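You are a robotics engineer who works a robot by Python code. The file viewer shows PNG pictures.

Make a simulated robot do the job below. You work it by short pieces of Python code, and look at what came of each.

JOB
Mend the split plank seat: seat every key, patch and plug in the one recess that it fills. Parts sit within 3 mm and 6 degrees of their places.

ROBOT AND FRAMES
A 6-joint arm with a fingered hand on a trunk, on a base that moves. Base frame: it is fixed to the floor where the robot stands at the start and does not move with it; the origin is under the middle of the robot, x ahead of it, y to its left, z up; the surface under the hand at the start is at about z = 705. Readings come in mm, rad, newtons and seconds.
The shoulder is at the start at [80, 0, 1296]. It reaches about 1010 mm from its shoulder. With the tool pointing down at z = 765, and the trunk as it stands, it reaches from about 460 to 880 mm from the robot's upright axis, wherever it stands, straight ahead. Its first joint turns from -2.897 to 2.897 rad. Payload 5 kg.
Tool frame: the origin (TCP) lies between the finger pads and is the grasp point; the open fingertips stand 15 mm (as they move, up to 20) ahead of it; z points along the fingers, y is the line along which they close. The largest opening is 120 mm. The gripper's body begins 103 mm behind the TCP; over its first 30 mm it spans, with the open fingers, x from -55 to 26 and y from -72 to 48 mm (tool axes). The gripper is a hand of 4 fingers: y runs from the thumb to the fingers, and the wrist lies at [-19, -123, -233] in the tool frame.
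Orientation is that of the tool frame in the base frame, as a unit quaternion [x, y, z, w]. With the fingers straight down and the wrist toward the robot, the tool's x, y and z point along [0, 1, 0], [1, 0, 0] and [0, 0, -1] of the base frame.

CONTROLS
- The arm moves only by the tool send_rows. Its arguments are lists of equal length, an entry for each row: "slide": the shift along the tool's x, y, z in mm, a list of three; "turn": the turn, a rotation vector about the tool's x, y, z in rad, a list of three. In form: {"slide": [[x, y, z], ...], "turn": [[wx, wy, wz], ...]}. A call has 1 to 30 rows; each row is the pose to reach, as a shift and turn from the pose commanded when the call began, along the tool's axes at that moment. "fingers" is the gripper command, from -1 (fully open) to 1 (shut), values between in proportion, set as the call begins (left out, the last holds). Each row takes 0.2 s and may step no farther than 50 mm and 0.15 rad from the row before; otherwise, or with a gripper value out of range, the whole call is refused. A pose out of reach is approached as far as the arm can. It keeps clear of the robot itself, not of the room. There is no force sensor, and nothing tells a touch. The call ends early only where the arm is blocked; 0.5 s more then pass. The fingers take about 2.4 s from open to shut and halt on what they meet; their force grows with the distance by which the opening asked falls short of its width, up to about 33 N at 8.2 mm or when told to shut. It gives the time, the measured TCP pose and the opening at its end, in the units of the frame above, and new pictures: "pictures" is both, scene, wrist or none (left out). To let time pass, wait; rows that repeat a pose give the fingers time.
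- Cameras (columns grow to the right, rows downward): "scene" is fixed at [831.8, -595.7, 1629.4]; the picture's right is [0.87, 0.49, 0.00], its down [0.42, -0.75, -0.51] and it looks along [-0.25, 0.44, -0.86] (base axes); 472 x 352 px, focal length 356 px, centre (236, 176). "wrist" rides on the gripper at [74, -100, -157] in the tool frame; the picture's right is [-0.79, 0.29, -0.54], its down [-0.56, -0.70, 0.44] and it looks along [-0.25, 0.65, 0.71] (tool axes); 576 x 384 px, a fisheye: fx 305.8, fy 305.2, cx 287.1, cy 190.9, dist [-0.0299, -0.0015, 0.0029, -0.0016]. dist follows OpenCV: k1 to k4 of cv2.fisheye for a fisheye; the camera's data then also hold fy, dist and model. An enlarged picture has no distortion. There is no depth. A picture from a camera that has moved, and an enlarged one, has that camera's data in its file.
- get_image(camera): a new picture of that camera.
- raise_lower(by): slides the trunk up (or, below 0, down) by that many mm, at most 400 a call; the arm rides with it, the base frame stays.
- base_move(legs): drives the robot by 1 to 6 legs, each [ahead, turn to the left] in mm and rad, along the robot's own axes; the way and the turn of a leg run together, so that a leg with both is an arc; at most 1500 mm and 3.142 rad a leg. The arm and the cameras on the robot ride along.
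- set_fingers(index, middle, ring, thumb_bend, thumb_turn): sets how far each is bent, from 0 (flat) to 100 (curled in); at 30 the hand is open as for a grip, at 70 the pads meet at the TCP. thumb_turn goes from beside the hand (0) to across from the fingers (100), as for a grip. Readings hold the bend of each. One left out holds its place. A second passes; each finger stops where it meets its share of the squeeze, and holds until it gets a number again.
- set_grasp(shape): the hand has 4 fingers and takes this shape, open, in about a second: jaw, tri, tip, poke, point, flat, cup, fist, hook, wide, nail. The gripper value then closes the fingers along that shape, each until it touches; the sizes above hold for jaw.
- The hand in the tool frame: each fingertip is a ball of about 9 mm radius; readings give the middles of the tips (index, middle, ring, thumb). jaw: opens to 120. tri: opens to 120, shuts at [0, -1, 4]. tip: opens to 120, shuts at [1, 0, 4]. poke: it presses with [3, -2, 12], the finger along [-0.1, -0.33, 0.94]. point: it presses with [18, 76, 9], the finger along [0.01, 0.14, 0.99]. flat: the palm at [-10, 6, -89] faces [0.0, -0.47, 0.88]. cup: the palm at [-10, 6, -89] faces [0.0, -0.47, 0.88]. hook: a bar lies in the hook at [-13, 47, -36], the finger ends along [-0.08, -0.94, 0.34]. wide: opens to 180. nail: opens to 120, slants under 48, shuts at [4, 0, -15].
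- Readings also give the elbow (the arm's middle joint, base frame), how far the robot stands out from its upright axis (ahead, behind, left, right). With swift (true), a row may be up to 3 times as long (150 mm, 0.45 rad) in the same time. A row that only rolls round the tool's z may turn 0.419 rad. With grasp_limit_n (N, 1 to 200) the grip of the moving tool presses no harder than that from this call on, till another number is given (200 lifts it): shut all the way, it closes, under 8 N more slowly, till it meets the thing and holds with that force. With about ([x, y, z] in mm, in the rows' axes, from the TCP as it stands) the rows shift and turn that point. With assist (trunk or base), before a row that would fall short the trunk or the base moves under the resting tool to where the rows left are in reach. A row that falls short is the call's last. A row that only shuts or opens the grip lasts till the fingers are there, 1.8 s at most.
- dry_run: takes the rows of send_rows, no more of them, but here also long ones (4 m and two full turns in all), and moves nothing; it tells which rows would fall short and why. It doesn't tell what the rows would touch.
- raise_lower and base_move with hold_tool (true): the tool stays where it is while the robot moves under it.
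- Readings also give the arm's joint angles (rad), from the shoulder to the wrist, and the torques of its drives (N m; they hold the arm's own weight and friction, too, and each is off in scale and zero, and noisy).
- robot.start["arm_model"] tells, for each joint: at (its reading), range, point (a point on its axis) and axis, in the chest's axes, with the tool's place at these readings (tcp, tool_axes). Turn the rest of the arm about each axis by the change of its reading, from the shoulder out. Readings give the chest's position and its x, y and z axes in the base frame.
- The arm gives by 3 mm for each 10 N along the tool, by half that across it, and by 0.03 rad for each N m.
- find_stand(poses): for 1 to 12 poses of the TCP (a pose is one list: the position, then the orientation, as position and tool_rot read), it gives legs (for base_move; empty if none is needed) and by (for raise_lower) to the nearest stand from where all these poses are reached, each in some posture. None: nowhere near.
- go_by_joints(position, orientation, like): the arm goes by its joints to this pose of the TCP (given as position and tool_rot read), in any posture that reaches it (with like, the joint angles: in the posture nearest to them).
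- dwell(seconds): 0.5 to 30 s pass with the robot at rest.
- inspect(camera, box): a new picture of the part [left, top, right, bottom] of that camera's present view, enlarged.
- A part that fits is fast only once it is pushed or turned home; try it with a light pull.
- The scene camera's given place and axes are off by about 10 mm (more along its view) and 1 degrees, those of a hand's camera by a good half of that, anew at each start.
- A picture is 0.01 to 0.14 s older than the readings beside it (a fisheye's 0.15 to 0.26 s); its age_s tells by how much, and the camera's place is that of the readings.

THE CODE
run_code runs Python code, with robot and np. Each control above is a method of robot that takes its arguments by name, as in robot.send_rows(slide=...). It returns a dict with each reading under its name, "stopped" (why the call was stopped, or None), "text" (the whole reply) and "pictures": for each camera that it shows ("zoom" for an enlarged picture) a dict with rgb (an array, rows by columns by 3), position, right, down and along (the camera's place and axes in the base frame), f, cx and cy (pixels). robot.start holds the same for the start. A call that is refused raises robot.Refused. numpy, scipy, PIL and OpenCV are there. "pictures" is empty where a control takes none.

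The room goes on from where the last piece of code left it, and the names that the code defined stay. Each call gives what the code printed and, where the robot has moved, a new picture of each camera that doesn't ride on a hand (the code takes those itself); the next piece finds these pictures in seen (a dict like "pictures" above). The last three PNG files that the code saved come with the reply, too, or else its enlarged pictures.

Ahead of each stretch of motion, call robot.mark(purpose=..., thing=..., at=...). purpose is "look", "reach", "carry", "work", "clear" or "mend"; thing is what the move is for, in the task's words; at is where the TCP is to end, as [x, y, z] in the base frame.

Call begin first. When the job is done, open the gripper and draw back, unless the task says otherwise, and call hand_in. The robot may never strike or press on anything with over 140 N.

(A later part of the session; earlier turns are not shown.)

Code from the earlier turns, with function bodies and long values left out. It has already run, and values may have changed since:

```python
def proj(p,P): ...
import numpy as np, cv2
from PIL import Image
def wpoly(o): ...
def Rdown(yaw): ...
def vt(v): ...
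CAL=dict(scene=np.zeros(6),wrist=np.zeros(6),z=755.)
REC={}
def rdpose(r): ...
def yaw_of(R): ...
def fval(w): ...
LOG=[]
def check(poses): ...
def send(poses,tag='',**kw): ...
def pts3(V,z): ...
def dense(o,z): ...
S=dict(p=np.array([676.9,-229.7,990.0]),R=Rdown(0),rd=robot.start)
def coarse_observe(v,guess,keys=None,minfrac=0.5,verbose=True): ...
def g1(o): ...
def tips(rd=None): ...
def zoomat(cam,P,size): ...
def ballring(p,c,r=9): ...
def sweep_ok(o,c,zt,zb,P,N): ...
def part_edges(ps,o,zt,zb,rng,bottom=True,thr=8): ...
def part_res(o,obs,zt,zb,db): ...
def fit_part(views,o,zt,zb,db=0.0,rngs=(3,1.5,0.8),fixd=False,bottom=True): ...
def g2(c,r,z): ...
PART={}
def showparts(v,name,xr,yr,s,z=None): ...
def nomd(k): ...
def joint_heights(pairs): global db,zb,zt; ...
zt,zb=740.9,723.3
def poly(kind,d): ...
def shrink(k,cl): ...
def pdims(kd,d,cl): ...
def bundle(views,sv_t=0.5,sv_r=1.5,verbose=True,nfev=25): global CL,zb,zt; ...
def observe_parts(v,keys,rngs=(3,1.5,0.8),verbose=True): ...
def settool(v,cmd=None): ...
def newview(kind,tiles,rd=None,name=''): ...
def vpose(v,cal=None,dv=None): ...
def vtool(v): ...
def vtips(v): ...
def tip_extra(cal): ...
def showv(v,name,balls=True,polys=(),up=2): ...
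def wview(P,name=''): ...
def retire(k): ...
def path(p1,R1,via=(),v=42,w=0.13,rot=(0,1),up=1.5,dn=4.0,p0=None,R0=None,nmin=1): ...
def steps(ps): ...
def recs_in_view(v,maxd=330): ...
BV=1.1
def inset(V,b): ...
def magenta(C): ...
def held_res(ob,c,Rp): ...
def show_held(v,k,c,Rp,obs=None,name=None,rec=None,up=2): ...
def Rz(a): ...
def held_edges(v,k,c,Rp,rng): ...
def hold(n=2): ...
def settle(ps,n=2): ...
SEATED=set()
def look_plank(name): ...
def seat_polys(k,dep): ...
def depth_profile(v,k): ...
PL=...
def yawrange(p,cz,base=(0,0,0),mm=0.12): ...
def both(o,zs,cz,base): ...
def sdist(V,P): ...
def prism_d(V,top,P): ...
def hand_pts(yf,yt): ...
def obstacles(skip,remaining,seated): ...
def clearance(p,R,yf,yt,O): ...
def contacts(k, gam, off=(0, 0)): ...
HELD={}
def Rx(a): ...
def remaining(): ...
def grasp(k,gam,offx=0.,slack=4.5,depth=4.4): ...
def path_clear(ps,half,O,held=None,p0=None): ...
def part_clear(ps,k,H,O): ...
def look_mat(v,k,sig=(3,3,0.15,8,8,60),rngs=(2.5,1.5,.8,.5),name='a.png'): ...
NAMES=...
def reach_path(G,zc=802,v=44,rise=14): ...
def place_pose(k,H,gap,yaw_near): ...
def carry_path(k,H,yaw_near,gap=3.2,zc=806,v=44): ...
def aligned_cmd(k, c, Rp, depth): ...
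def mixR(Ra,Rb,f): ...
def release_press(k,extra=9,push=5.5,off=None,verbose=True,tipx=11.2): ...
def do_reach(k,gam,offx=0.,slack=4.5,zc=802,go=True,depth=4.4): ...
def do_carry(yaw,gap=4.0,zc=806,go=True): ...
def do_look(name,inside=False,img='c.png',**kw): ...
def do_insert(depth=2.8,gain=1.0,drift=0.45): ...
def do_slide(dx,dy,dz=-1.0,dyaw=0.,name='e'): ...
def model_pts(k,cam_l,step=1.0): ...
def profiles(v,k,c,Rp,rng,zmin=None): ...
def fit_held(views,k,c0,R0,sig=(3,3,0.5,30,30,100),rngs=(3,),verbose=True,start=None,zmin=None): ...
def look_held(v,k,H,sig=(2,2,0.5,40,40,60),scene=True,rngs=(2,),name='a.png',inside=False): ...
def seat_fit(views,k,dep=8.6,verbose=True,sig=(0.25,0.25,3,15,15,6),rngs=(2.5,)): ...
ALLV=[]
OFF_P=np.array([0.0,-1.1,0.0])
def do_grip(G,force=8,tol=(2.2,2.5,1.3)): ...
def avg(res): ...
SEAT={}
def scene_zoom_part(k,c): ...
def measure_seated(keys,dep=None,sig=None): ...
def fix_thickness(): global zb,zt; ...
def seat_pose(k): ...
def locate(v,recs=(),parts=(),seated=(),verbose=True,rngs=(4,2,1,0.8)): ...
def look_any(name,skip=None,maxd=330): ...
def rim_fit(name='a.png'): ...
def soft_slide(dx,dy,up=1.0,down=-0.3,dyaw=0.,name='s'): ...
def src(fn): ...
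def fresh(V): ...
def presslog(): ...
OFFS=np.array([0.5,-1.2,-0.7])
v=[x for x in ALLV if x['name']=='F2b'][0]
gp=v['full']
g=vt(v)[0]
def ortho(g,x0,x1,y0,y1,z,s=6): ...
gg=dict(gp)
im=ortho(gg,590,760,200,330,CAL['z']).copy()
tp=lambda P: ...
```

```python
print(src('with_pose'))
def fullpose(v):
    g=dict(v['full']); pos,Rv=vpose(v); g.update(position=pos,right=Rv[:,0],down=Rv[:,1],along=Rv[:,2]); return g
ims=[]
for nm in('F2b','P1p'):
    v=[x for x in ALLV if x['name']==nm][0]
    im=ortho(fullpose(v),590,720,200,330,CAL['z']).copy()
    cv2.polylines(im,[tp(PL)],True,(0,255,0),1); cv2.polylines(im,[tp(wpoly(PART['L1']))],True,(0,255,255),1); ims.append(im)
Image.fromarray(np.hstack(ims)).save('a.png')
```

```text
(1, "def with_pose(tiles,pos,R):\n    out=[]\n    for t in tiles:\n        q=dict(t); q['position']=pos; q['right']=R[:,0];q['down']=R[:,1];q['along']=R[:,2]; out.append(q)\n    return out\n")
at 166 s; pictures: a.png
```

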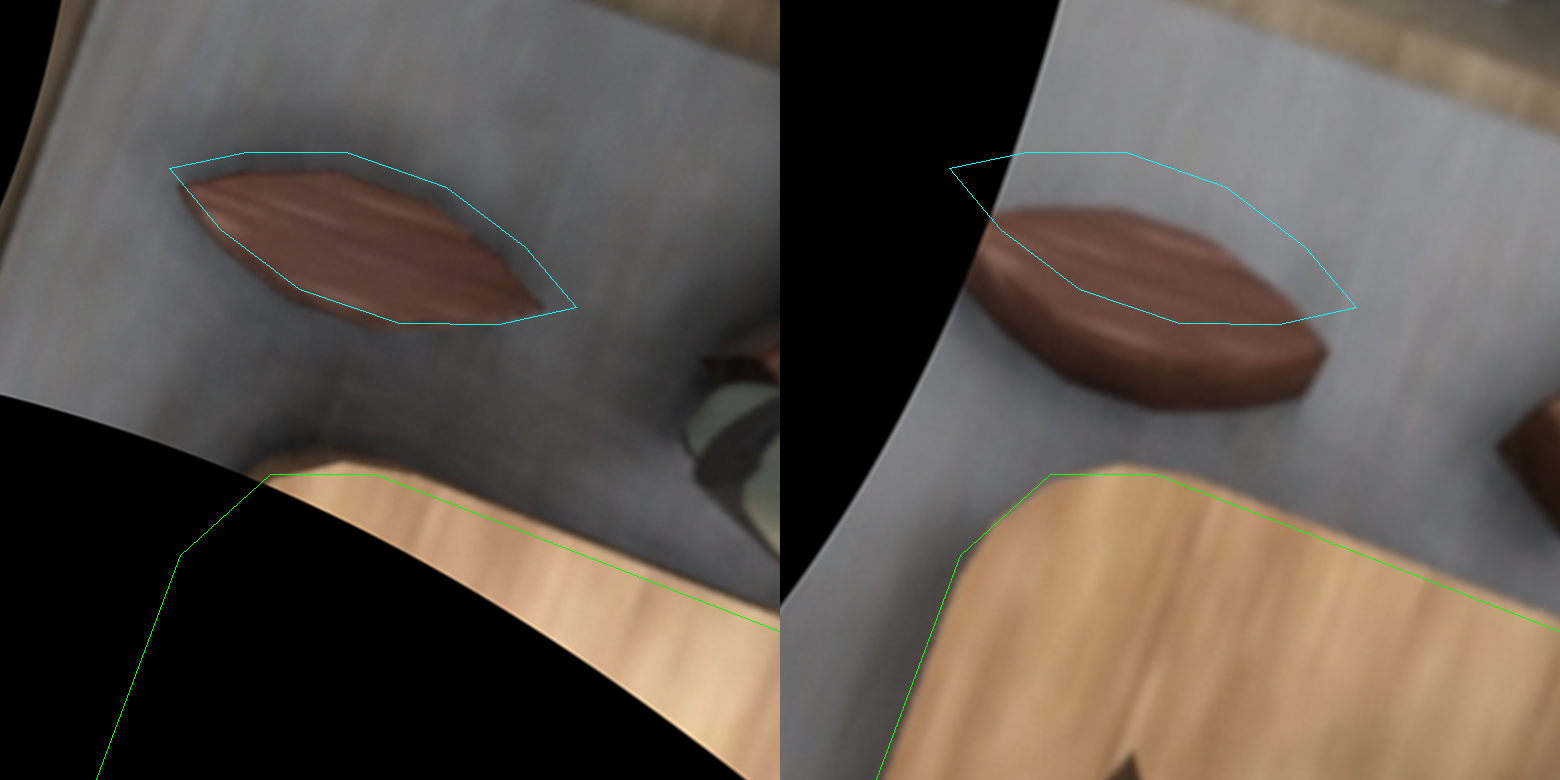

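```python
PL=np.array([[903.3,156.3],[912.5,140],[912.5,120],[781,-235],[767.5,-247.5],[750,-247.5],[502.5,-157.5],[487.5,-145],[485,-125],[620.5,236],[625.5,244.5],[635,250.8],[647,253.2],[660,250.6]])
O=obstacles('L1',remaining(),SEATED)
print(np.round(poly('lens',PART['L1']['d']),1))
for gam in(70,75,80,85,90,95):
  for ox in(0,4,8,11,14):
    G=grasp('L1',gam,ox,0,depth=4.2); c=G['c']; yf=np.nanmean(c[:2]); h=(yf-c[2])/2
    print(gam,ox,G['c'],'thumb-plank at touch',clearance(G['p'],G['R'],h+10,-h-0.8,O[:1])[0], end=' | ')
  print()
```

```text
[[ 35.8   0. ]
 [ 24.5   6.7]
 [  8.8  12. ]
 [ -8.8  12. ]
 [-24.5   6.7]
 [-35.8  -0. ]
 [-24.5  -6.7]
 [ -8.8 -12. ]
 [  8.8 -12. ]
 [ 24.5  -6.7]]
70 0 [ 18.3  23.5 -22.3] thumb-plank at touch 3.4 | 70 4 [ 16.8  23.4 -23.3] thumb-plank at touch 6.2 | 70 8 [ 14.4  23.2 -23.4] thumb-plank at touch 9.7 | 70 11 [ 12.   22.4 -23.5] thumb-plank at touch 12.4 | 70 14 [  9.6  21.3 -23.5] thumb-plank at touch 15.1 | 
75 0 [ 18.7  22.5 -21.7] thumb-plank at touch 1.7 | 75 4 [ 17.6  22.8 -22.8] thumb-plank at touch 3.8 | 75 8 [ 15.1  22.6 -22.7] thumb-plank at touch 7.0 | 75 11 [ 13.1  21.8 -22.5] thumb-plank at touch 9.6 | 75 14 [ 11.1  21.  -22.3] thumb-plank at touch 12.3 | 
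80 0 [ 19.3  21.8 -21.3] thumb-plank at touch 0.3 | 80 4 [ 18.1  22.3 -22. ] thumb-plank at touch 2.0 | 80 8 [ 15.9  21.9 -22.2] thumb-plank at touch 4.5 | 80 11 [ 14.3  21.4 -21.8] thumb-plank at touch 7.0 | 80 14 [ 12.7  20.8 -21.3] thumb-plank at touch 9.6 | 
85 0 [ 20.1  21.1 -21.1] thumb-plank at touch -0.9 | 85 4 [ 18.7  21.7 -21.4] thumb-plank at touch 0.6 | 85 8 [ 16.9  21.4 -21.7] thumb-plank at touch 2.4 | 85 11 [ 15.6  21.1 -21.2] thumb-plank at touch 4.6 | 85 14 [ 14.3  20.8 -20.5] thumb-plank at touch 7.1 | 
90 0 [ 20.7  20.7 -21. ] thumb-plank at touch -2.0 | 90 4 [ 19.3  21.  -21. ] thumb-plank at touch -0.6 | 90 8 [ 18.  21. -21.] thumb-plank at touch 1.0 | 90 11 [ 17.   21.  -20.7] thumb-plank at touch 2.5 | 90 14 [ 16.   21.  -19.8] thumb-plank at touch 4.8 | 
95 0 [ 21.1  20.1 -21.1] thumb-plank at touch -2.8 | 95 4 [ 20.2  20.4 -20.7] thumb-plank at touch -1.6 | 95 8 [ 19.2  20.8 -20.4] thumb-plank at touch -0.1 | 95 11 [ 18.5  21.1 -20.1] thumb-plank at touch 1.1 | 95 14 [ 17.7  21.3 -19.2] thumb-plank at touch 2.9 |
at 166 s; pictures: none, as the robot has not moved
```

```python
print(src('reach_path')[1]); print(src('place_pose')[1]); 
import dis
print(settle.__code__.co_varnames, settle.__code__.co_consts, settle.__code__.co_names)
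print(fval(30),fval(60))
```

```text
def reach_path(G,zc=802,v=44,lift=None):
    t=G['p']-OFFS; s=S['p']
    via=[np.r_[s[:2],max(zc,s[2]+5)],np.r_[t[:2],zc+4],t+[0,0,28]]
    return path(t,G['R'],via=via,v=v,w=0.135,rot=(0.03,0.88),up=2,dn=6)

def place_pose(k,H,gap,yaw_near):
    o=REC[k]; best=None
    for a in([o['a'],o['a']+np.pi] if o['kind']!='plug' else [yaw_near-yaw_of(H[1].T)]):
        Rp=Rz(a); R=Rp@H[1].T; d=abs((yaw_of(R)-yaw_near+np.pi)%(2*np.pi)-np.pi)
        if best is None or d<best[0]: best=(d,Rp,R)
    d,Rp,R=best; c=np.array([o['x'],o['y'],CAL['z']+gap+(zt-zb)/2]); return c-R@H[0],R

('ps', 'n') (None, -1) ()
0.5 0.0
at 166 s; pictures: none, as the robot has not moved
```

```python
t='''
def reach_custom(G,via_t,zc=802,go=True):
    k=G['k']; t=G['p']-OFFS; s=S['p']
    via=[np.r_[s[:2],max(zc,s[2]+5)],np.r_[(t+via_t[0])[:2],zc+4]]+[t+np.array(x) for x in via_t]
    ps=settle(path(t,G['R'],via=via,v=44,w=0.135,rot=(0.03,0.88),up=2,dn=7),1); ck=check(ps)
    O=obstacles(k,remaining(),SEATED); Ok=[(k,wpoly(PART[k]),zt+BV*.6)]
    for i,(p,R) in enumerate(ps):
        if i>=len(ps)-7 or i<3: print(i,np.round(p+OFFS-G['p'],1),clearance(p+OFFS,R,G['half'],-G['half'],O),clearance(p+OFFS,R,G['half'],-G['half'],Ok))
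    print(k,'yaw %.0f w %.0f'%(np.degrees(G['yaw']),G['w']),len(ps),ck)
    assert ck['err']<0.5 and ck['margin']>0.05 and len(ps)<=30
    if not go: return G
    robot.mark(purpose='reach',thing=NAMES[k],at=[float(x) for x in G['p']])
    r=send(ps,'reach',fingers=fval(G['w'])); assert not r['stopped']; print(r['fingertips'])
    V=look_any(k+'a',k); c,Rp,H=look_mat(V,k); G['V']=V; G['H']=H
    o=PART[k]; G['want']=G['R'].T@(np.array([o['x'],o['y'],(zt+zb)/2])-G['p']); G['err']=H[0]-G['want']; print('  off by (tool axes)',np.round(G['err'],2))
    return G
'''
open('lib18.py','a').write(t); exec(t)
OFFS=np.array([0.4,-1.3,-0.8])
G=grasp('L1',81,4.5,0,depth=4.2); c=G['c']; print(c)
yF=c[1]+4.5; yT=c[2]-0.3; G['half']=(yF-yT)/2; G['w']=2*(G['half']-9)
ty=Rdown(G['yaw'])[:,1]; G['p']=G['p']+ty*((yF+yT)/2-(np.nanmean(c[:2])+c[2])/2)
G=reach_custom(G,[-ty*5+[0,0,30],-ty*3.2+[0,0,9],-ty*1.6+[0,0,3]],go=False)
for tag,p,R,r in LOG:
    if tag=='reach': print(r['width'],r['fingertips'][0],r['fingertips'][1],r['fingertips'][3])
```

```text
[ 18.   22.2 -22. ]
0 [ 139.2 -214.2   41. ] (3.9, 'sF2') (99, '')
1 [ 127.  -196.2   53.5] (16.9, 'sF2') (99, '')
2 [ 112.3 -174.5   59.4] (25.6, 'sF1') (99, '')
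11 [  3.4 -13.   57.2] (32.5, 'plank') (44.8, 'L1')
12 [-2.3 -4.4 38.6] (19.0, 'plank') (27.3, 'L1')
13 [-1.8 -3.5 17.6] (7.8, 'plank') (8.5, 'L1')
14 [-1.  -2.   5.4] (3.8, 'plank') (1.3, 'L1')
15 [-0.2 -0.3  0.7] (2.3, 'plank') (-0.6, 'L1')
16 [0. 0. 0.] (2.1, 'plank') (-1.0, 'L1')
17 [0. 0. 0.] (2.1, 'plank') (-1.0, 'L1')
L1 yaw 62 w 31 18 {'margin': np.float64(0.63), 'err': np.float64(0.0), 'elbow': 944, 'dq': np.float64(0.12), 'q': array([-0.31,  0.45,  0.  ,  1.3 ,  0.48, -1.26, -0.81])}
72.0 [11.9, 45.2, 5.6] [-11.7, 45.7, 5.3] [-0.4, -47.0, 3.5]
41.3 [11.3, 29.4, 4.3] [-11.1, 29.1, 5.4] [-0.4, -29.3, 3.3]
55.6 [10.5, 37.5, 4.0] [-11.1, 36.2, 5.1] [0.4, -38.8, 3.1]
35.5 [10.8, 26.5, 3.5] [-12.6, 25.5, 5.2] [-0.6, -26.8, 3.2]
93.7 [10.7, 54.8, 4.8] [-11.0, 55.1, 6.0] [0.4, -57.7, 3.8]
75.9 [11.4, 46.6, 5.0] [-11.4, 47.1, 5.0] [-0.4, -49.4, 2.7]
20.9 [11.6, 20.1, 4.1] [-10.5, 20.1, 4.8] [-0.3, -19.9, 3.6]
66.0 [10.6, 43.3, 5.6] [-10.8, 41.9, 4.8] [0.5, -44.7, 3.4]
at 166 s; pictures: none, as the robot has not moved
```

```python
G=reach_custom(G,[-ty*5+[0,0,30],-ty*3.2+[0,0,9],-ty*1.6+[0,0,3]])
```

```text
0 [ 139.2 -214.2   41. ] (3.9, 'sF2') (99, '')
1 [ 127.  -196.2   53.5] (16.9, 'sF2') (99, '')
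2 [ 112.3 -174.5   59.4] (25.6, 'sF1') (99, '')
11 [  3.4 -13.   57.2] (32.5, 'plank') (44.8, 'L1')
12 [-2.3 -4.4 38.6] (19.0, 'plank') (27.3, 'L1')
13 [-1.8 -3.5 17.6] (7.8, 'plank') (8.5, 'L1')
14 [-1.  -2.   5.4] (3.8, 'plank') (1.3, 'L1')
15 [-0.2 -0.3  0.7] (2.3, 'plank') (-0.6, 'L1')
16 [0. 0. 0.] (2.1, 'plank') (-1.0, 'L1')
17 [0. 0. 0.] (2.1, 'plank') (-1.0, 'L1')
L1 yaw 62 w 31 18 {'margin': np.float64(0.63), 'err': np.float64(0.0), 'elbow': 944, 'dq': np.float64(0.12), 'q': array([-0.31,  0.45,  0.  ,  1.3 ,  0.48, -1.26, -0.81])}
reach t=169.4 pos [648.2 295.1 740.8] err [-0.8 -1.2  1.6] [ 5. -2. -1.] w 31.5 stop None
[[10.9, 24.1, 4.0], [-10.9, 23.8, 4.1], [-32.8, -7.5, -64.6], [0.1, -25.1, 3.0]]
loc [] ['N2'] [] dv [ 0.2 -0.   0.1 -0.7 -0.2  0.7] sd [0.68 0.44 0.51 2.45 2.22 2.15] mad 0.18 
   tool-cmd [-0.72 -0.95  2.39] [ 3.7 -2.1 -0. ]
held L1 d [0.15, 0.68, -0.0, 8.07, -8.0, -24.64] sd [0.12 0.11 0.15 5.99 5.75 5.29]
     wrist n 134 of 292 [(0, 51, 0.05), (1, 22, 0.05), (2, 22, -0.11), (3, 16, -0.16), (4, 23, 0.07)] mad 0.10
  in tool [-5.46 -2.53 12.85] tilt [-8. -8.]
  off by (tool axes) [-0.96  0.7   3.22]
at 169 s; pictures: scene, a.png
```

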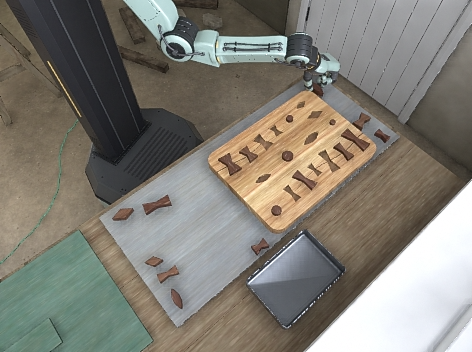

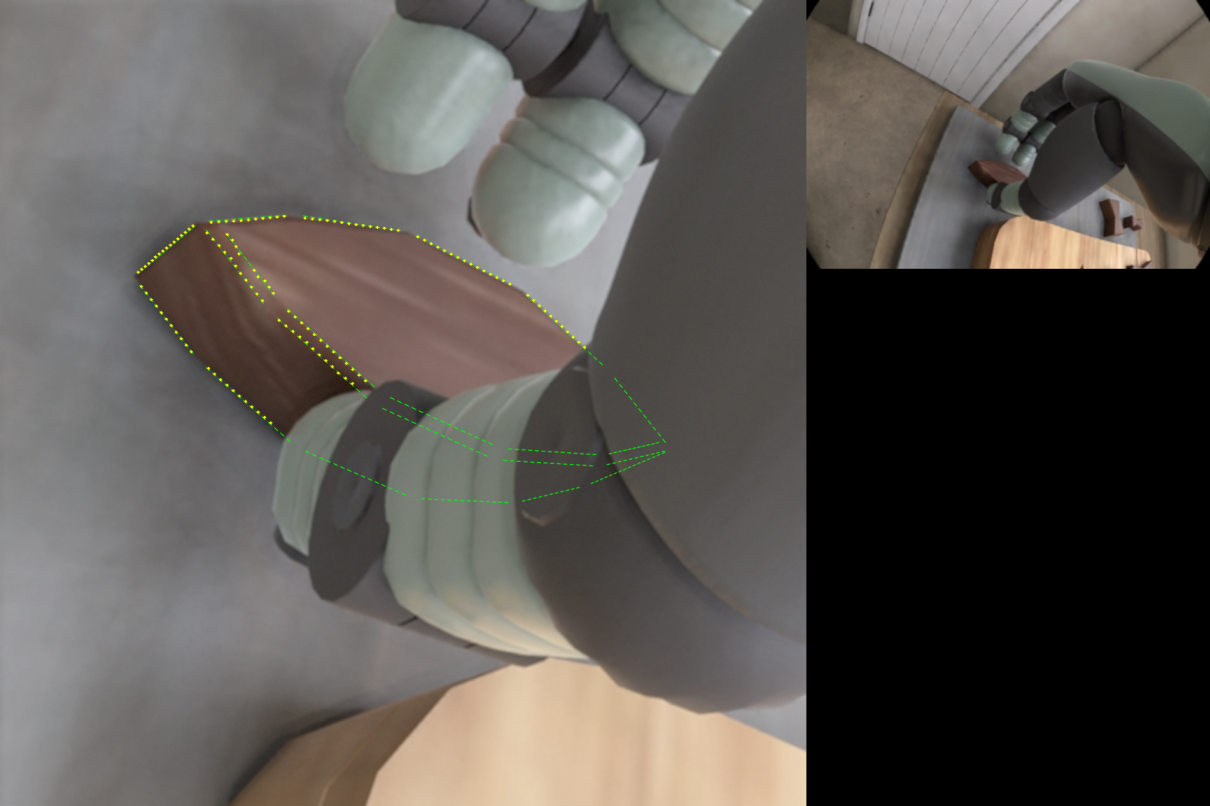

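```python
s=S['p'].copy(); tx=Rdown(G['yaw'])[:,0]
ps=[(s+ty*1.2+[0,0,-0.2],S['R']),(s+ty*2.2+[0,0,-1.0],S['R']),(s+ty*2.4+[0,0,-1.8],S['R']),(s+ty*2.4+[0,0,-1.8],S['R']),(s+ty*2.4+[0,0,-1.8],S['R'])]
r=send(ps,'adj'); print(r['fingertips'])
V=look_any('L1a2','L1'); c,Rp,H=look_mat(V,'L1',sig=(3,3,0.15,8,8,80),rngs=(3.5,2,1,.5))
```

```text
adj t=170.5 pos [648.9 297.9 738.7] err [-1.2 -0.5  1.3] [ 3. -2. -1.] w 31.5 stop None
[[10.9, 24.1, 4.0], [-10.9, 23.8, 4.1], [-32.8, -7.5, -64.6], [0.1, -25.1, 3.0]]
loc [] ['N2'] [] dv [ 0.3  0.1  0.4 -1.  -0.6  1.1] sd [0.69 0.42 0.51 2.42 2.23 2.16] mad 0.23 
   tool-cmd [-0.3  -0.11  2.03] [ 1.8 -3.  -0.9]
held L1 d [1.86, 3.21, 0.01, 7.43, -5.52, -91.55] sd [0.12 0.12 0.15 6.03 5.72 5.53]
     wrist n 134 of 292 [(0, 49, 0.04), (1, 23, 0.04), (2, 23, -0.1), (3, 16, -0.14), (4, 23, 0.06)] mad 0.10
  in tool [-5.8  -2.71 10.68] tilt [-6. -7.]
at 171 s; pictures: scene, a.png
```

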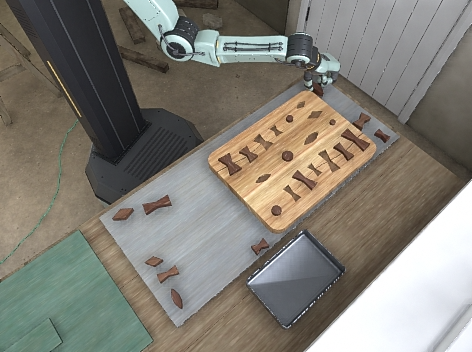

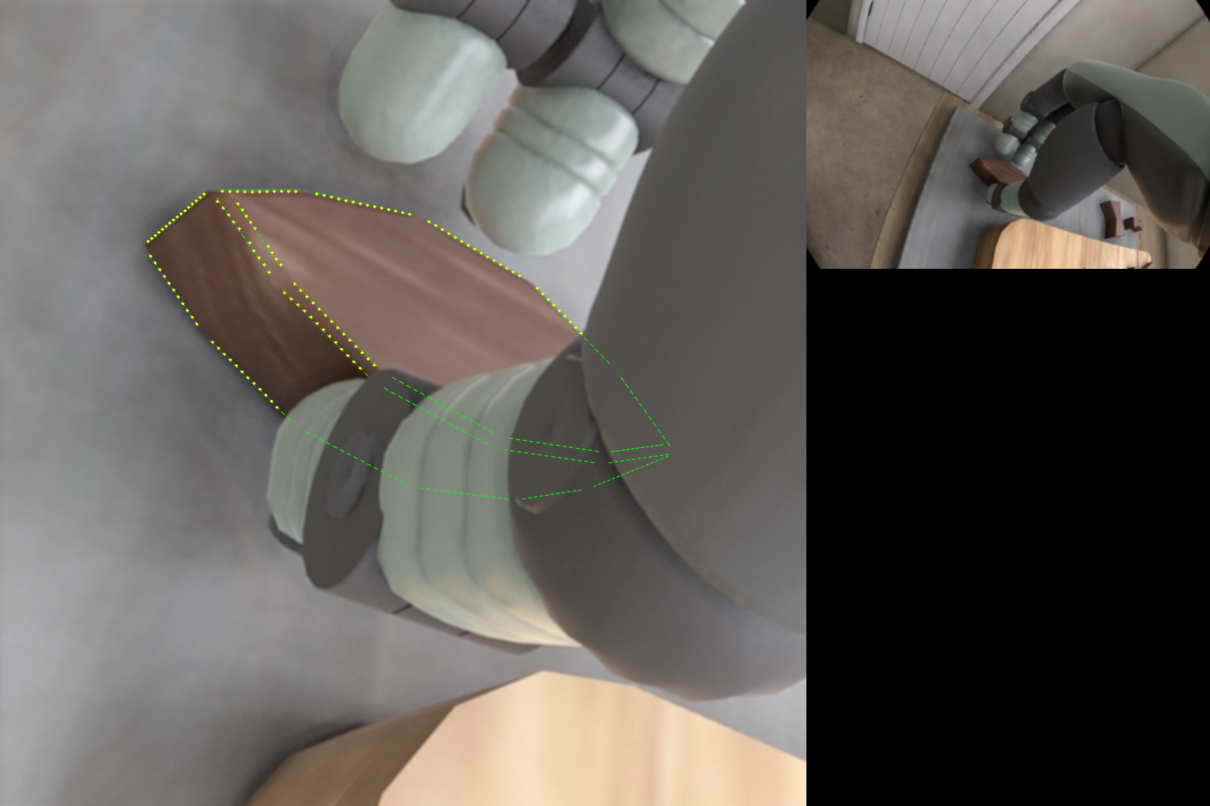

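```python
L1_0=dict(PART['L1']); PART['L1'].update(x=c[0]+ty[0]*2,y=c[1]+ty[1]*2,a=np.arctan2(Rp[1,0],Rp[0,0])-0.08)
s=S['p'].copy()
r=send([(s+[0,0,-0.9],S['R'])]*3,'grip',fingers=1,grasp_limit_n=8); print(r['fingertips'])
V=look_any('L1b','L1'); c,Rp,H=look_mat(V,'L1',sig=(3,3,0.25,25,25,100),rngs=(4,2.5,1.5,.8,.5),name='b.png'); HELD.update(k='L1',H=H,w=r['width'])
print(np.degrees(yaw_of(S['R'])-np.arctan2(Rp[1,0],Rp[0,0])))
```

```text
grip t=172.0 pos [650.8 297.9 737.1] err [ 0.7 -0.5  0.6] [ 3. -2. -1.] w 21.2 stop None
[[11.5, 15.8, 5.8], [-11.6, 19.3, 4.1], [-33.0, -7.7, -68.0], [-0.3, -20.8, 2.7]]
loc [] ['N2'] [] dv [ 0.2 -0.1  0.1 -0.8 -0.1  0.5] sd [0.68 0.43 0.51 2.44 2.23 2.16] mad 0.26 
   tool-cmd [ 0.78 -0.23  1.5 ] [ 2.5 -3.3 -0.5]
held L1 d [-0.91, -1.57, 0.03, 12.47, -19.02, 41.28] sd [0.16 0.17 0.24 9.38 7.54 7.37]
     wrist n 136 of 292 [(0, 47, -0.01), (1, 24, 0.0), (2, 25, -0.09), (3, 16, -0.02), (4, 24, 0.04)] mad 0.06
  in tool [-4.72 -2.87  9.21] tilt [-19. -13.]
88.47100390906141
at 172 s; pictures: scene, b.png
```

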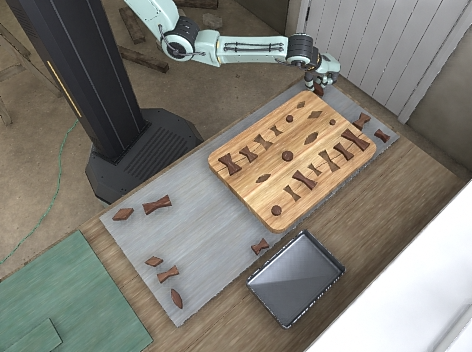

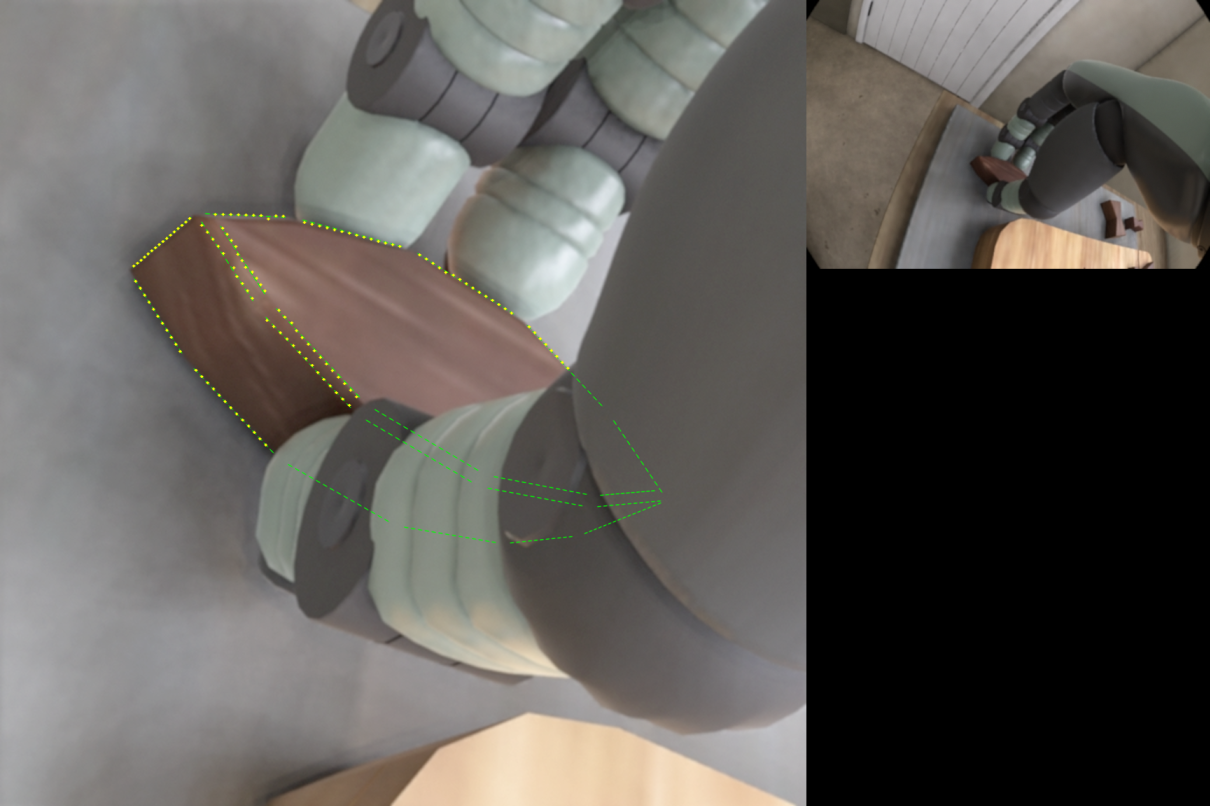

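```python
OFFS=OFF_P
V=do_carry(-16)
```

```text
L1 carry 19 yaw -16 {'margin': np.float64(0.65), 'err': np.float64(0.0), 'elbow': 931, 'dq': np.float64(0.15), 'q': array([-0.18,  0.4 ,  0.  ,  1.48, -0.29, -1.27,  0.46])} hand (9.2, 'plank', 16) part (18.6, 'plank')
carry t=176.0 pos [731.   81.3 773.8] err [0.7 0.8 0.6] [-3.  3.  5.] w 19.7 stop None
[[11.1, 15.5, 4.9], [-11.9, 18.2, 4.7], [-32.0, -4.3, -77.3], [0.6, -21.4, 2.4]]
loc ['F6', 'L2', 'D1', 'D2'] ['F4', 'N2'] ['P1', 'P3', 'F1'] dv [ 0.  -1.2 -0.8 -0.3 -1.9  0. ] sd [0.03 0.04 0.07 0.33 0.44 0.15] mad 0.23 
   tool-cmd [ 0.85 -0.26  0.57] [-2.9  0.8  5.1]
held L1 d [1.38, -0.51, 0.27, 19.05, 18.81, -16.88] sd [0.31 0.2  0.44 9.86 9.2  8.83]
     wrist n 131 of 292 [(0, 45, 0.05), (1, 21, -0.01), (2, 25, 0.14), (3, 16, -0.08), (4, 24, 0.02)] mad 0.07
     scene points 65
  bottom-recess [2.07 0.41 4.86] tilt [ 19. -15.] yaw mrad -13.6 corners z 4.5..5.2 in tool [-4.83 -1.39  8.97]
  bottom-recess [1.68 0.31 5.32] tilt [15. -2.] yaw mrad -30.3 corners z 5.1..5.5 in tool [-4.92 -1.8   8.51]
at 176 s; pictures: scene, c.png
```

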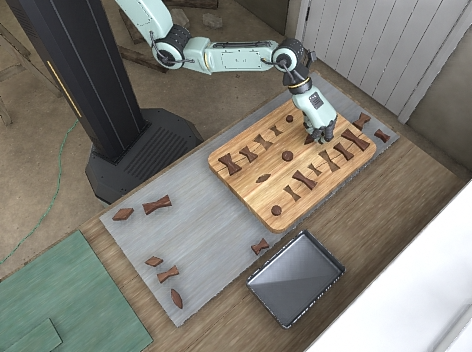

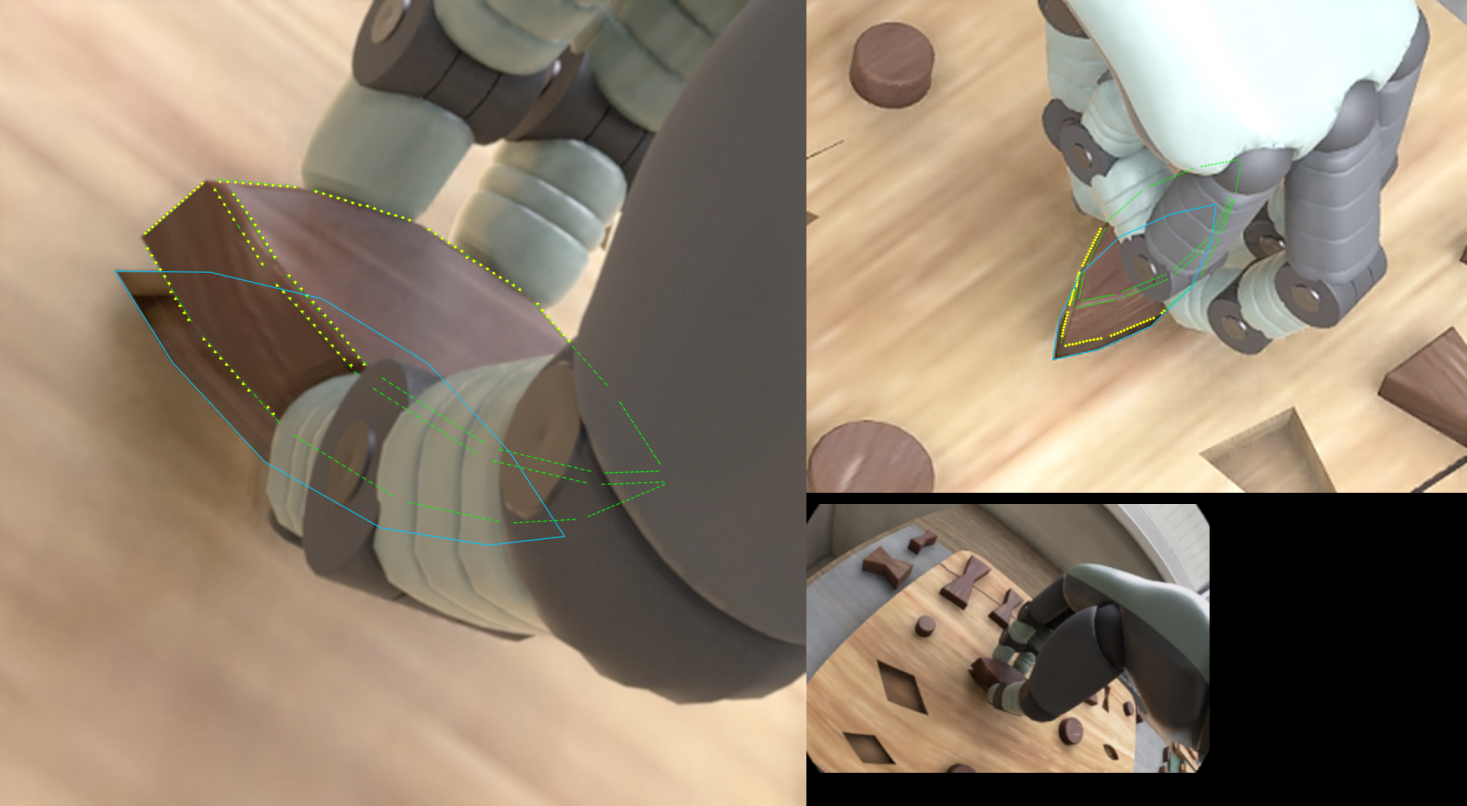

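```python
old={k:SEAT[k][0].copy() for k in SEAT}; sv=dict(SEAT)
measure_seated(['P2','N4','P3','N3','P4','F5','F2','F1','P1'])
for k in old: print(k,np.round(SEAT[k][0]-old[k],2),end='; ')
for k in sv: SEAT[k]=sv[k]
ZW,ZS=S['Z']; c,Rp,obs=fit_held([ZW,ZS],'L1',HELD['c'],HELD['Rp'],sig=(2,2,0.6,40,40,60),rngs=(1.5,1,.6))
o=REC['L1']
for cc,RR in((HELD['c'],HELD['Rp']),(c,Rp)):
    print(np.round(cc+RR@[0,0,-(zt-zb)/2]-[o['x'],o['y'],CAL['z']],2),np.round(RR[:2,2]*1000),((np.arctan2(RR[1,0],RR[0,0])-o['a']+np.pi/2)%np.pi-np.pi/2)*1000)
```

```text
P2 [-0.03  0.64  0.01] yaw 0.0 n 38 of 38
N4 [-0.16  0.74  0.01] yaw -0.6 n 113 of 115
P3 [0.05 0.14 0.  ] yaw -0.0 n 38 of 38
N3 [-0.08  0.8   0.01] yaw -3.0 n 89 of 90
P4 [0.07 0.27 0.  ] yaw -0.0 n 38 of 38
F5 [0.12 0.38 0.  ] yaw 0.5 n 103 of 103
F2 [-0.17  0.56  0.01] yaw 2.9 n 93 of 93
F1 [-0.23  0.51  0.01] yaw 1.2 n 125 of 125
P1 [0. 0. 0.] yaw 0.0 n 0 of 0
P2 [ 0.19 -0.1  -0.  ]; N4 [ 0.27 -0.05 -0.  ]; P3 [ 0.23  0.   -0.  ]; N3 [ 0.24 -0.06 -0.  ]; P4 [ 0.28  0.02 -0.  ]; F1 [-0.07  0.1   0.  ]; F5 [-0. -0. -0.]; P1 [0. 0. 0.]; held L1 d [-0.09, 0.0, 0.12, -2.63, -0.61, -2.68] sd [0.06 0.09 0.1  5.33 5.27 3.19]
     wrist n 132 of 292 [(0, 46, 0.02), (1, 22, -0.1), (2, 25, 0.15), (3, 16, -0.11), (4, 23, 0.03)] mad 0.10
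     scene n 65 of 162 [(0, 14, -0.05), (1, 36, -0.04), (3, 15, 0.02)] mad 0.06
[1.76 0.33 5.23] [16. -4.] -26.97117053463227
[1.67 0.31 5.35] [15. -2.] -29.654424469896412
at 176 s; pictures: 1877_zoom.png, 1878_zoom.png, 1879_zoom.png
```

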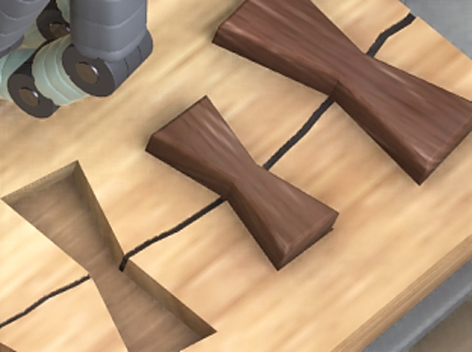

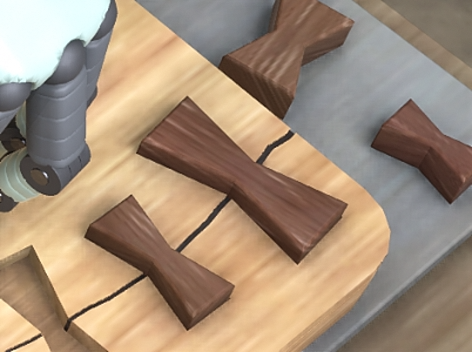

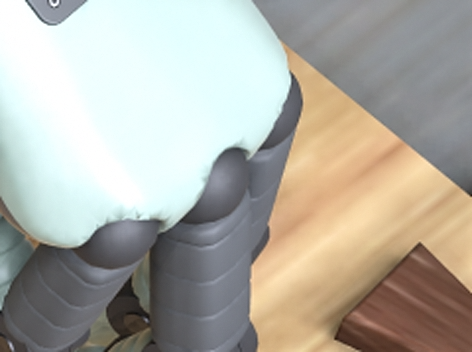

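```python
t='''
def shift_plank(D):
    # D: {key: (dx,dy)} measured shifts of seated parts; moves the recess map rigidly
    P=np.array([[REC[k]['x'],REC[k]['y']] for k in D]); d=np.array([D[k] for k in D]); m=P.mean(0); Q=P-m
    A=np.vstack([np.c_[np.ones(len(P)),np.zeros(len(P)),-Q[:,1]],np.c_[np.zeros(len(P)),np.ones(len(P)),Q[:,0]]]); x=np.linalg.lstsq(A,np.r_[d[:,0],d[:,1]],rcond=None)[0]
    print('plank shift',np.round(x[:2],2),'turn mrad %.2f'%(x[2]*1000),'res',np.round(A@x-np.r_[d[:,0],d[:,1]],2)); out={}
    for k,o in REC.items():
        dd=x[:2]+x[2]*np.array([-(o['y']-m[1]),o['x']-m[0]]); o['x']+=dd[0]; o['y']+=dd[1]; o['a']+=x[2]; out[k]=dd
    return out
'''
open('lib18.py','a').write(t); exec(t)
dd=shift_plank({'P2':(.19,-.1),'N4':(.27,-.05),'P3':(.23,0),'N3':(.24,-.06),'P4':(.28,.02),'F1':(-.07,.1)})
for k in('F5','P1','F2'): SEAT[k]=(SEAT[k][0]-np.r_[dd[k],0],SEAT[k][1])
print(dd['L1'])
V=do_look('L1c2')
```

```text
plank shift [ 0.19 -0.02] turn mrad 0.70 res [-0.1  -0.01 -0.05 -0.02  0.03  0.14  0.06 -0.05 -0.   -0.02  0.01  0.  ]
[0.11427742 0.02012871]
loc ['F6', 'L2', 'D1', 'D2'] ['F4', 'N2'] ['P1', 'F2', 'P3', 'F1'] dv [ 0.1 -1.2 -0.7 -0.1 -2.2  0.8] sd [0.03 0.04 0.07 0.34 0.45 0.15] mad 0.25 
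   tool-cmd [ 0.95 -0.23  0.62] [-2.7  0.5  5.9]
held L1 d [0.0, 0.15, 0.11, 7.71, 3.16, 10.05] sd [0.31 0.2  0.43 9.75 9.32 8.77]
     wrist n 128 of 292 [(0, 45, 0.05), (1, 20, 0.01), (2, 25, 0.13), (3, 16, -0.08), (4, 22, 0.01)] mad 0.08
     scene points 65
  bottom-recess [1.73 0.56 5.38] tilt [ 19. -12.] yaw mrad -16.9 corners z 5.1..5.7 in tool [-4.76 -1.76  8.49]
  bottom-recess [1.61 0.3  5.38] tilt [14. -2.] yaw mrad -31.8 corners z 5.2..5.6 in tool [-4.97 -1.87  8.49]
at 176 s; pictures: c.png
```

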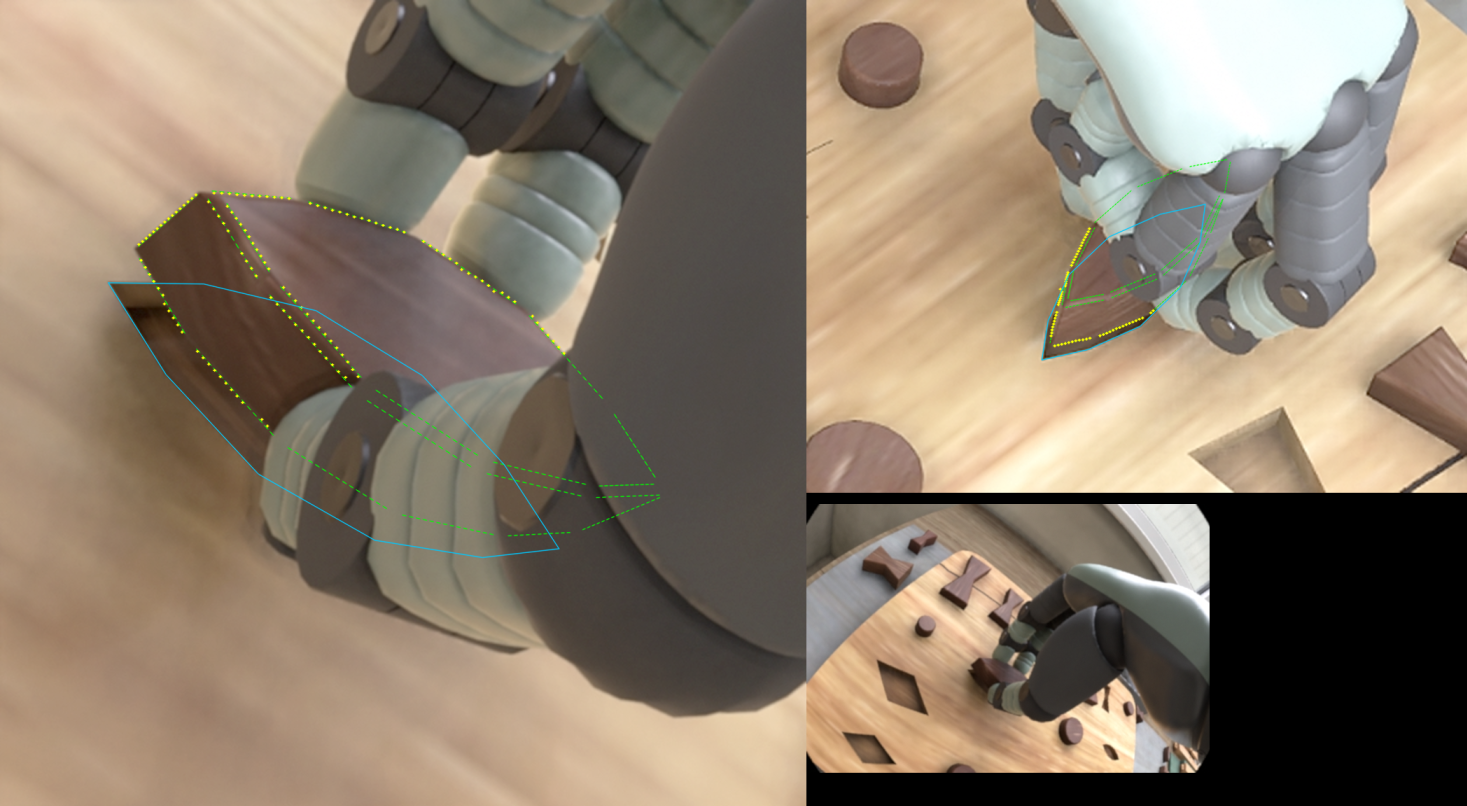

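```python
V=do_insert(drift=0.4,depth=2.8)
```

```text
shift [-1.64  0.12 -5.12] [ -3.9 -15.3  28.8] gap 5.4
insert t=178.1 pos [728.6  80.3 766.4] err [-0.1 -0.3  1.1] [-0. -0.  1.] w 19.7 stop None
[[11.1, 15.5, 4.9], [-11.9, 18.2, 4.7], [-32.0, -4.3, -77.3], [0.6, -21.4, 2.4]]
loc ['F6', 'L2', 'D1', 'D2'] ['F4', 'N2'] ['P1', 'F2', 'P3', 'F1'] dv [ 0.5 -0.2 -0.1  0.5 -1.7  0.9] sd [0.03 0.04 0.07 0.33 0.42 0.15] mad 0.23 
   tool-cmd [ 0.56 -0.61  1.2 ] [ 0.9 -1.4  1.6]
held L1 d [-0.12, 0.39, 0.41, 12.86, 8.79, 15.94] sd [ 0.46  0.36  0.64 11.89 10.81 11.49]
     wrist n 109 of 224 [(0, 46, 0.04), (2, 24, 0.11), (3, 15, -0.08), (4, 24, 0.01)] mad 0.07
     scene points 28
  bottom-recess [-0.19  0.52 -1.6 ] tilt [  7. -16.] yaw mrad 11.6 corners z -2.1..-1.1 in tool [-4.57 -2.04  8.08]
  bottom-recess [-0.16  0.18 -1.71] tilt [ 4. -4.] yaw mrad -2.1 corners z -1.8..-1.6 in tool [-4.79 -1.98  8.19]
at 178 s; pictures: scene, a.png
```

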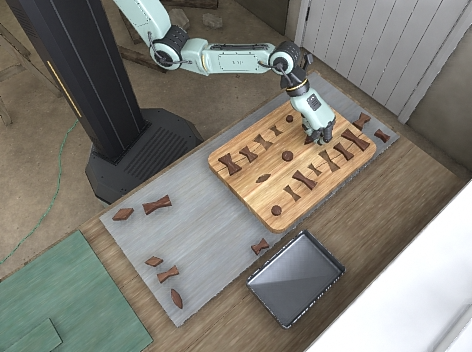

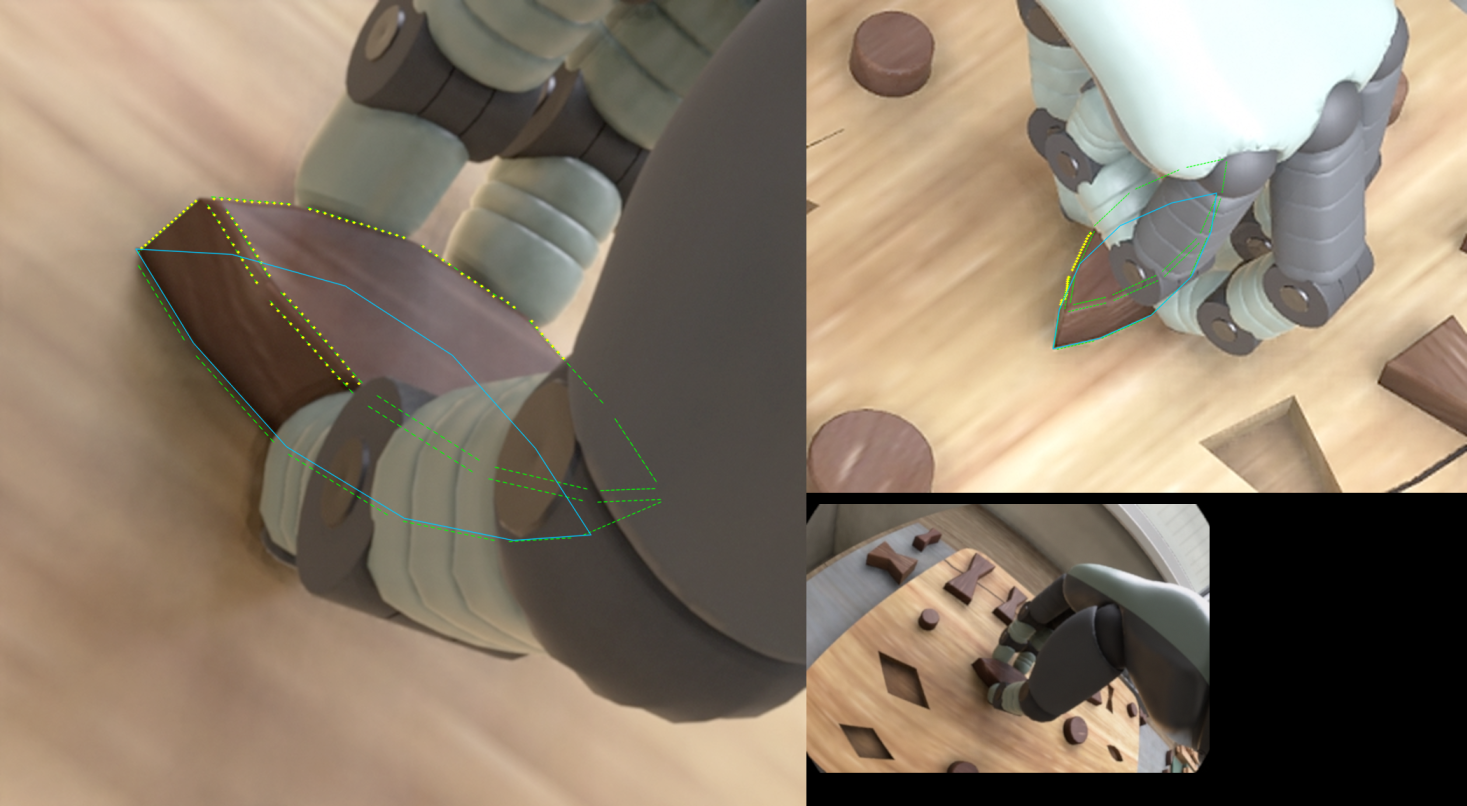

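```python
V=release_press('L1',extra=12,dz0=-0.6)
```

```text
[ 0.6  0.3  5.6 13.  13.  12.4  3.9  4.5  3.   2.   0. ] {'margin': np.float64(0.63), 'err': np.float64(0.0), 'elbow': 927, 'dq': np.float64(0.05), 'q': array([-0.16,  0.35,  0.  ,  1.57, -0.24, -1.34,  0.4 ])}
press t=181.6 pos [700.3  68.9 773.5] err [ 0.5 -2.6  3.5] [  1. -14.   1.] w 33.2 stop None
[[12.2, 23.3, 3.9], [-12.0, 24.8, 4.0], [-33.1, -8.3, -65.7], [0.5, -25.8, 3.7]]
loc ['L2', 'D1', 'D2'] ['F4', 'N2'] ['P2', 'P1', 'F2', 'F1'] dv [ 0.7  0.4  0.5 -1.1  2.6  2. ] sd [0.03 0.05 0.07 0.5  0.76 0.22] mad 0.19 
   tool-cmd [ 1.33 -1.99  4.7 ] [ -0.3 -11.    2.1]
held L1 d [0.03, -0.03, 0.26, -2.1, 12.54, 3.27] sd [0.18 0.14 0.28 5.65 6.5  4.07]
     wrist n 148 of 209 [(0, 34, 0.04), (2, 57, 0.08), (3, 14, -0.04), (4, 43, -0.0)] mad 0.08
  seat L1 bottom below rim 8.34 tilt [13.  2.]
at 182 s; pictures: scene, a.png
```

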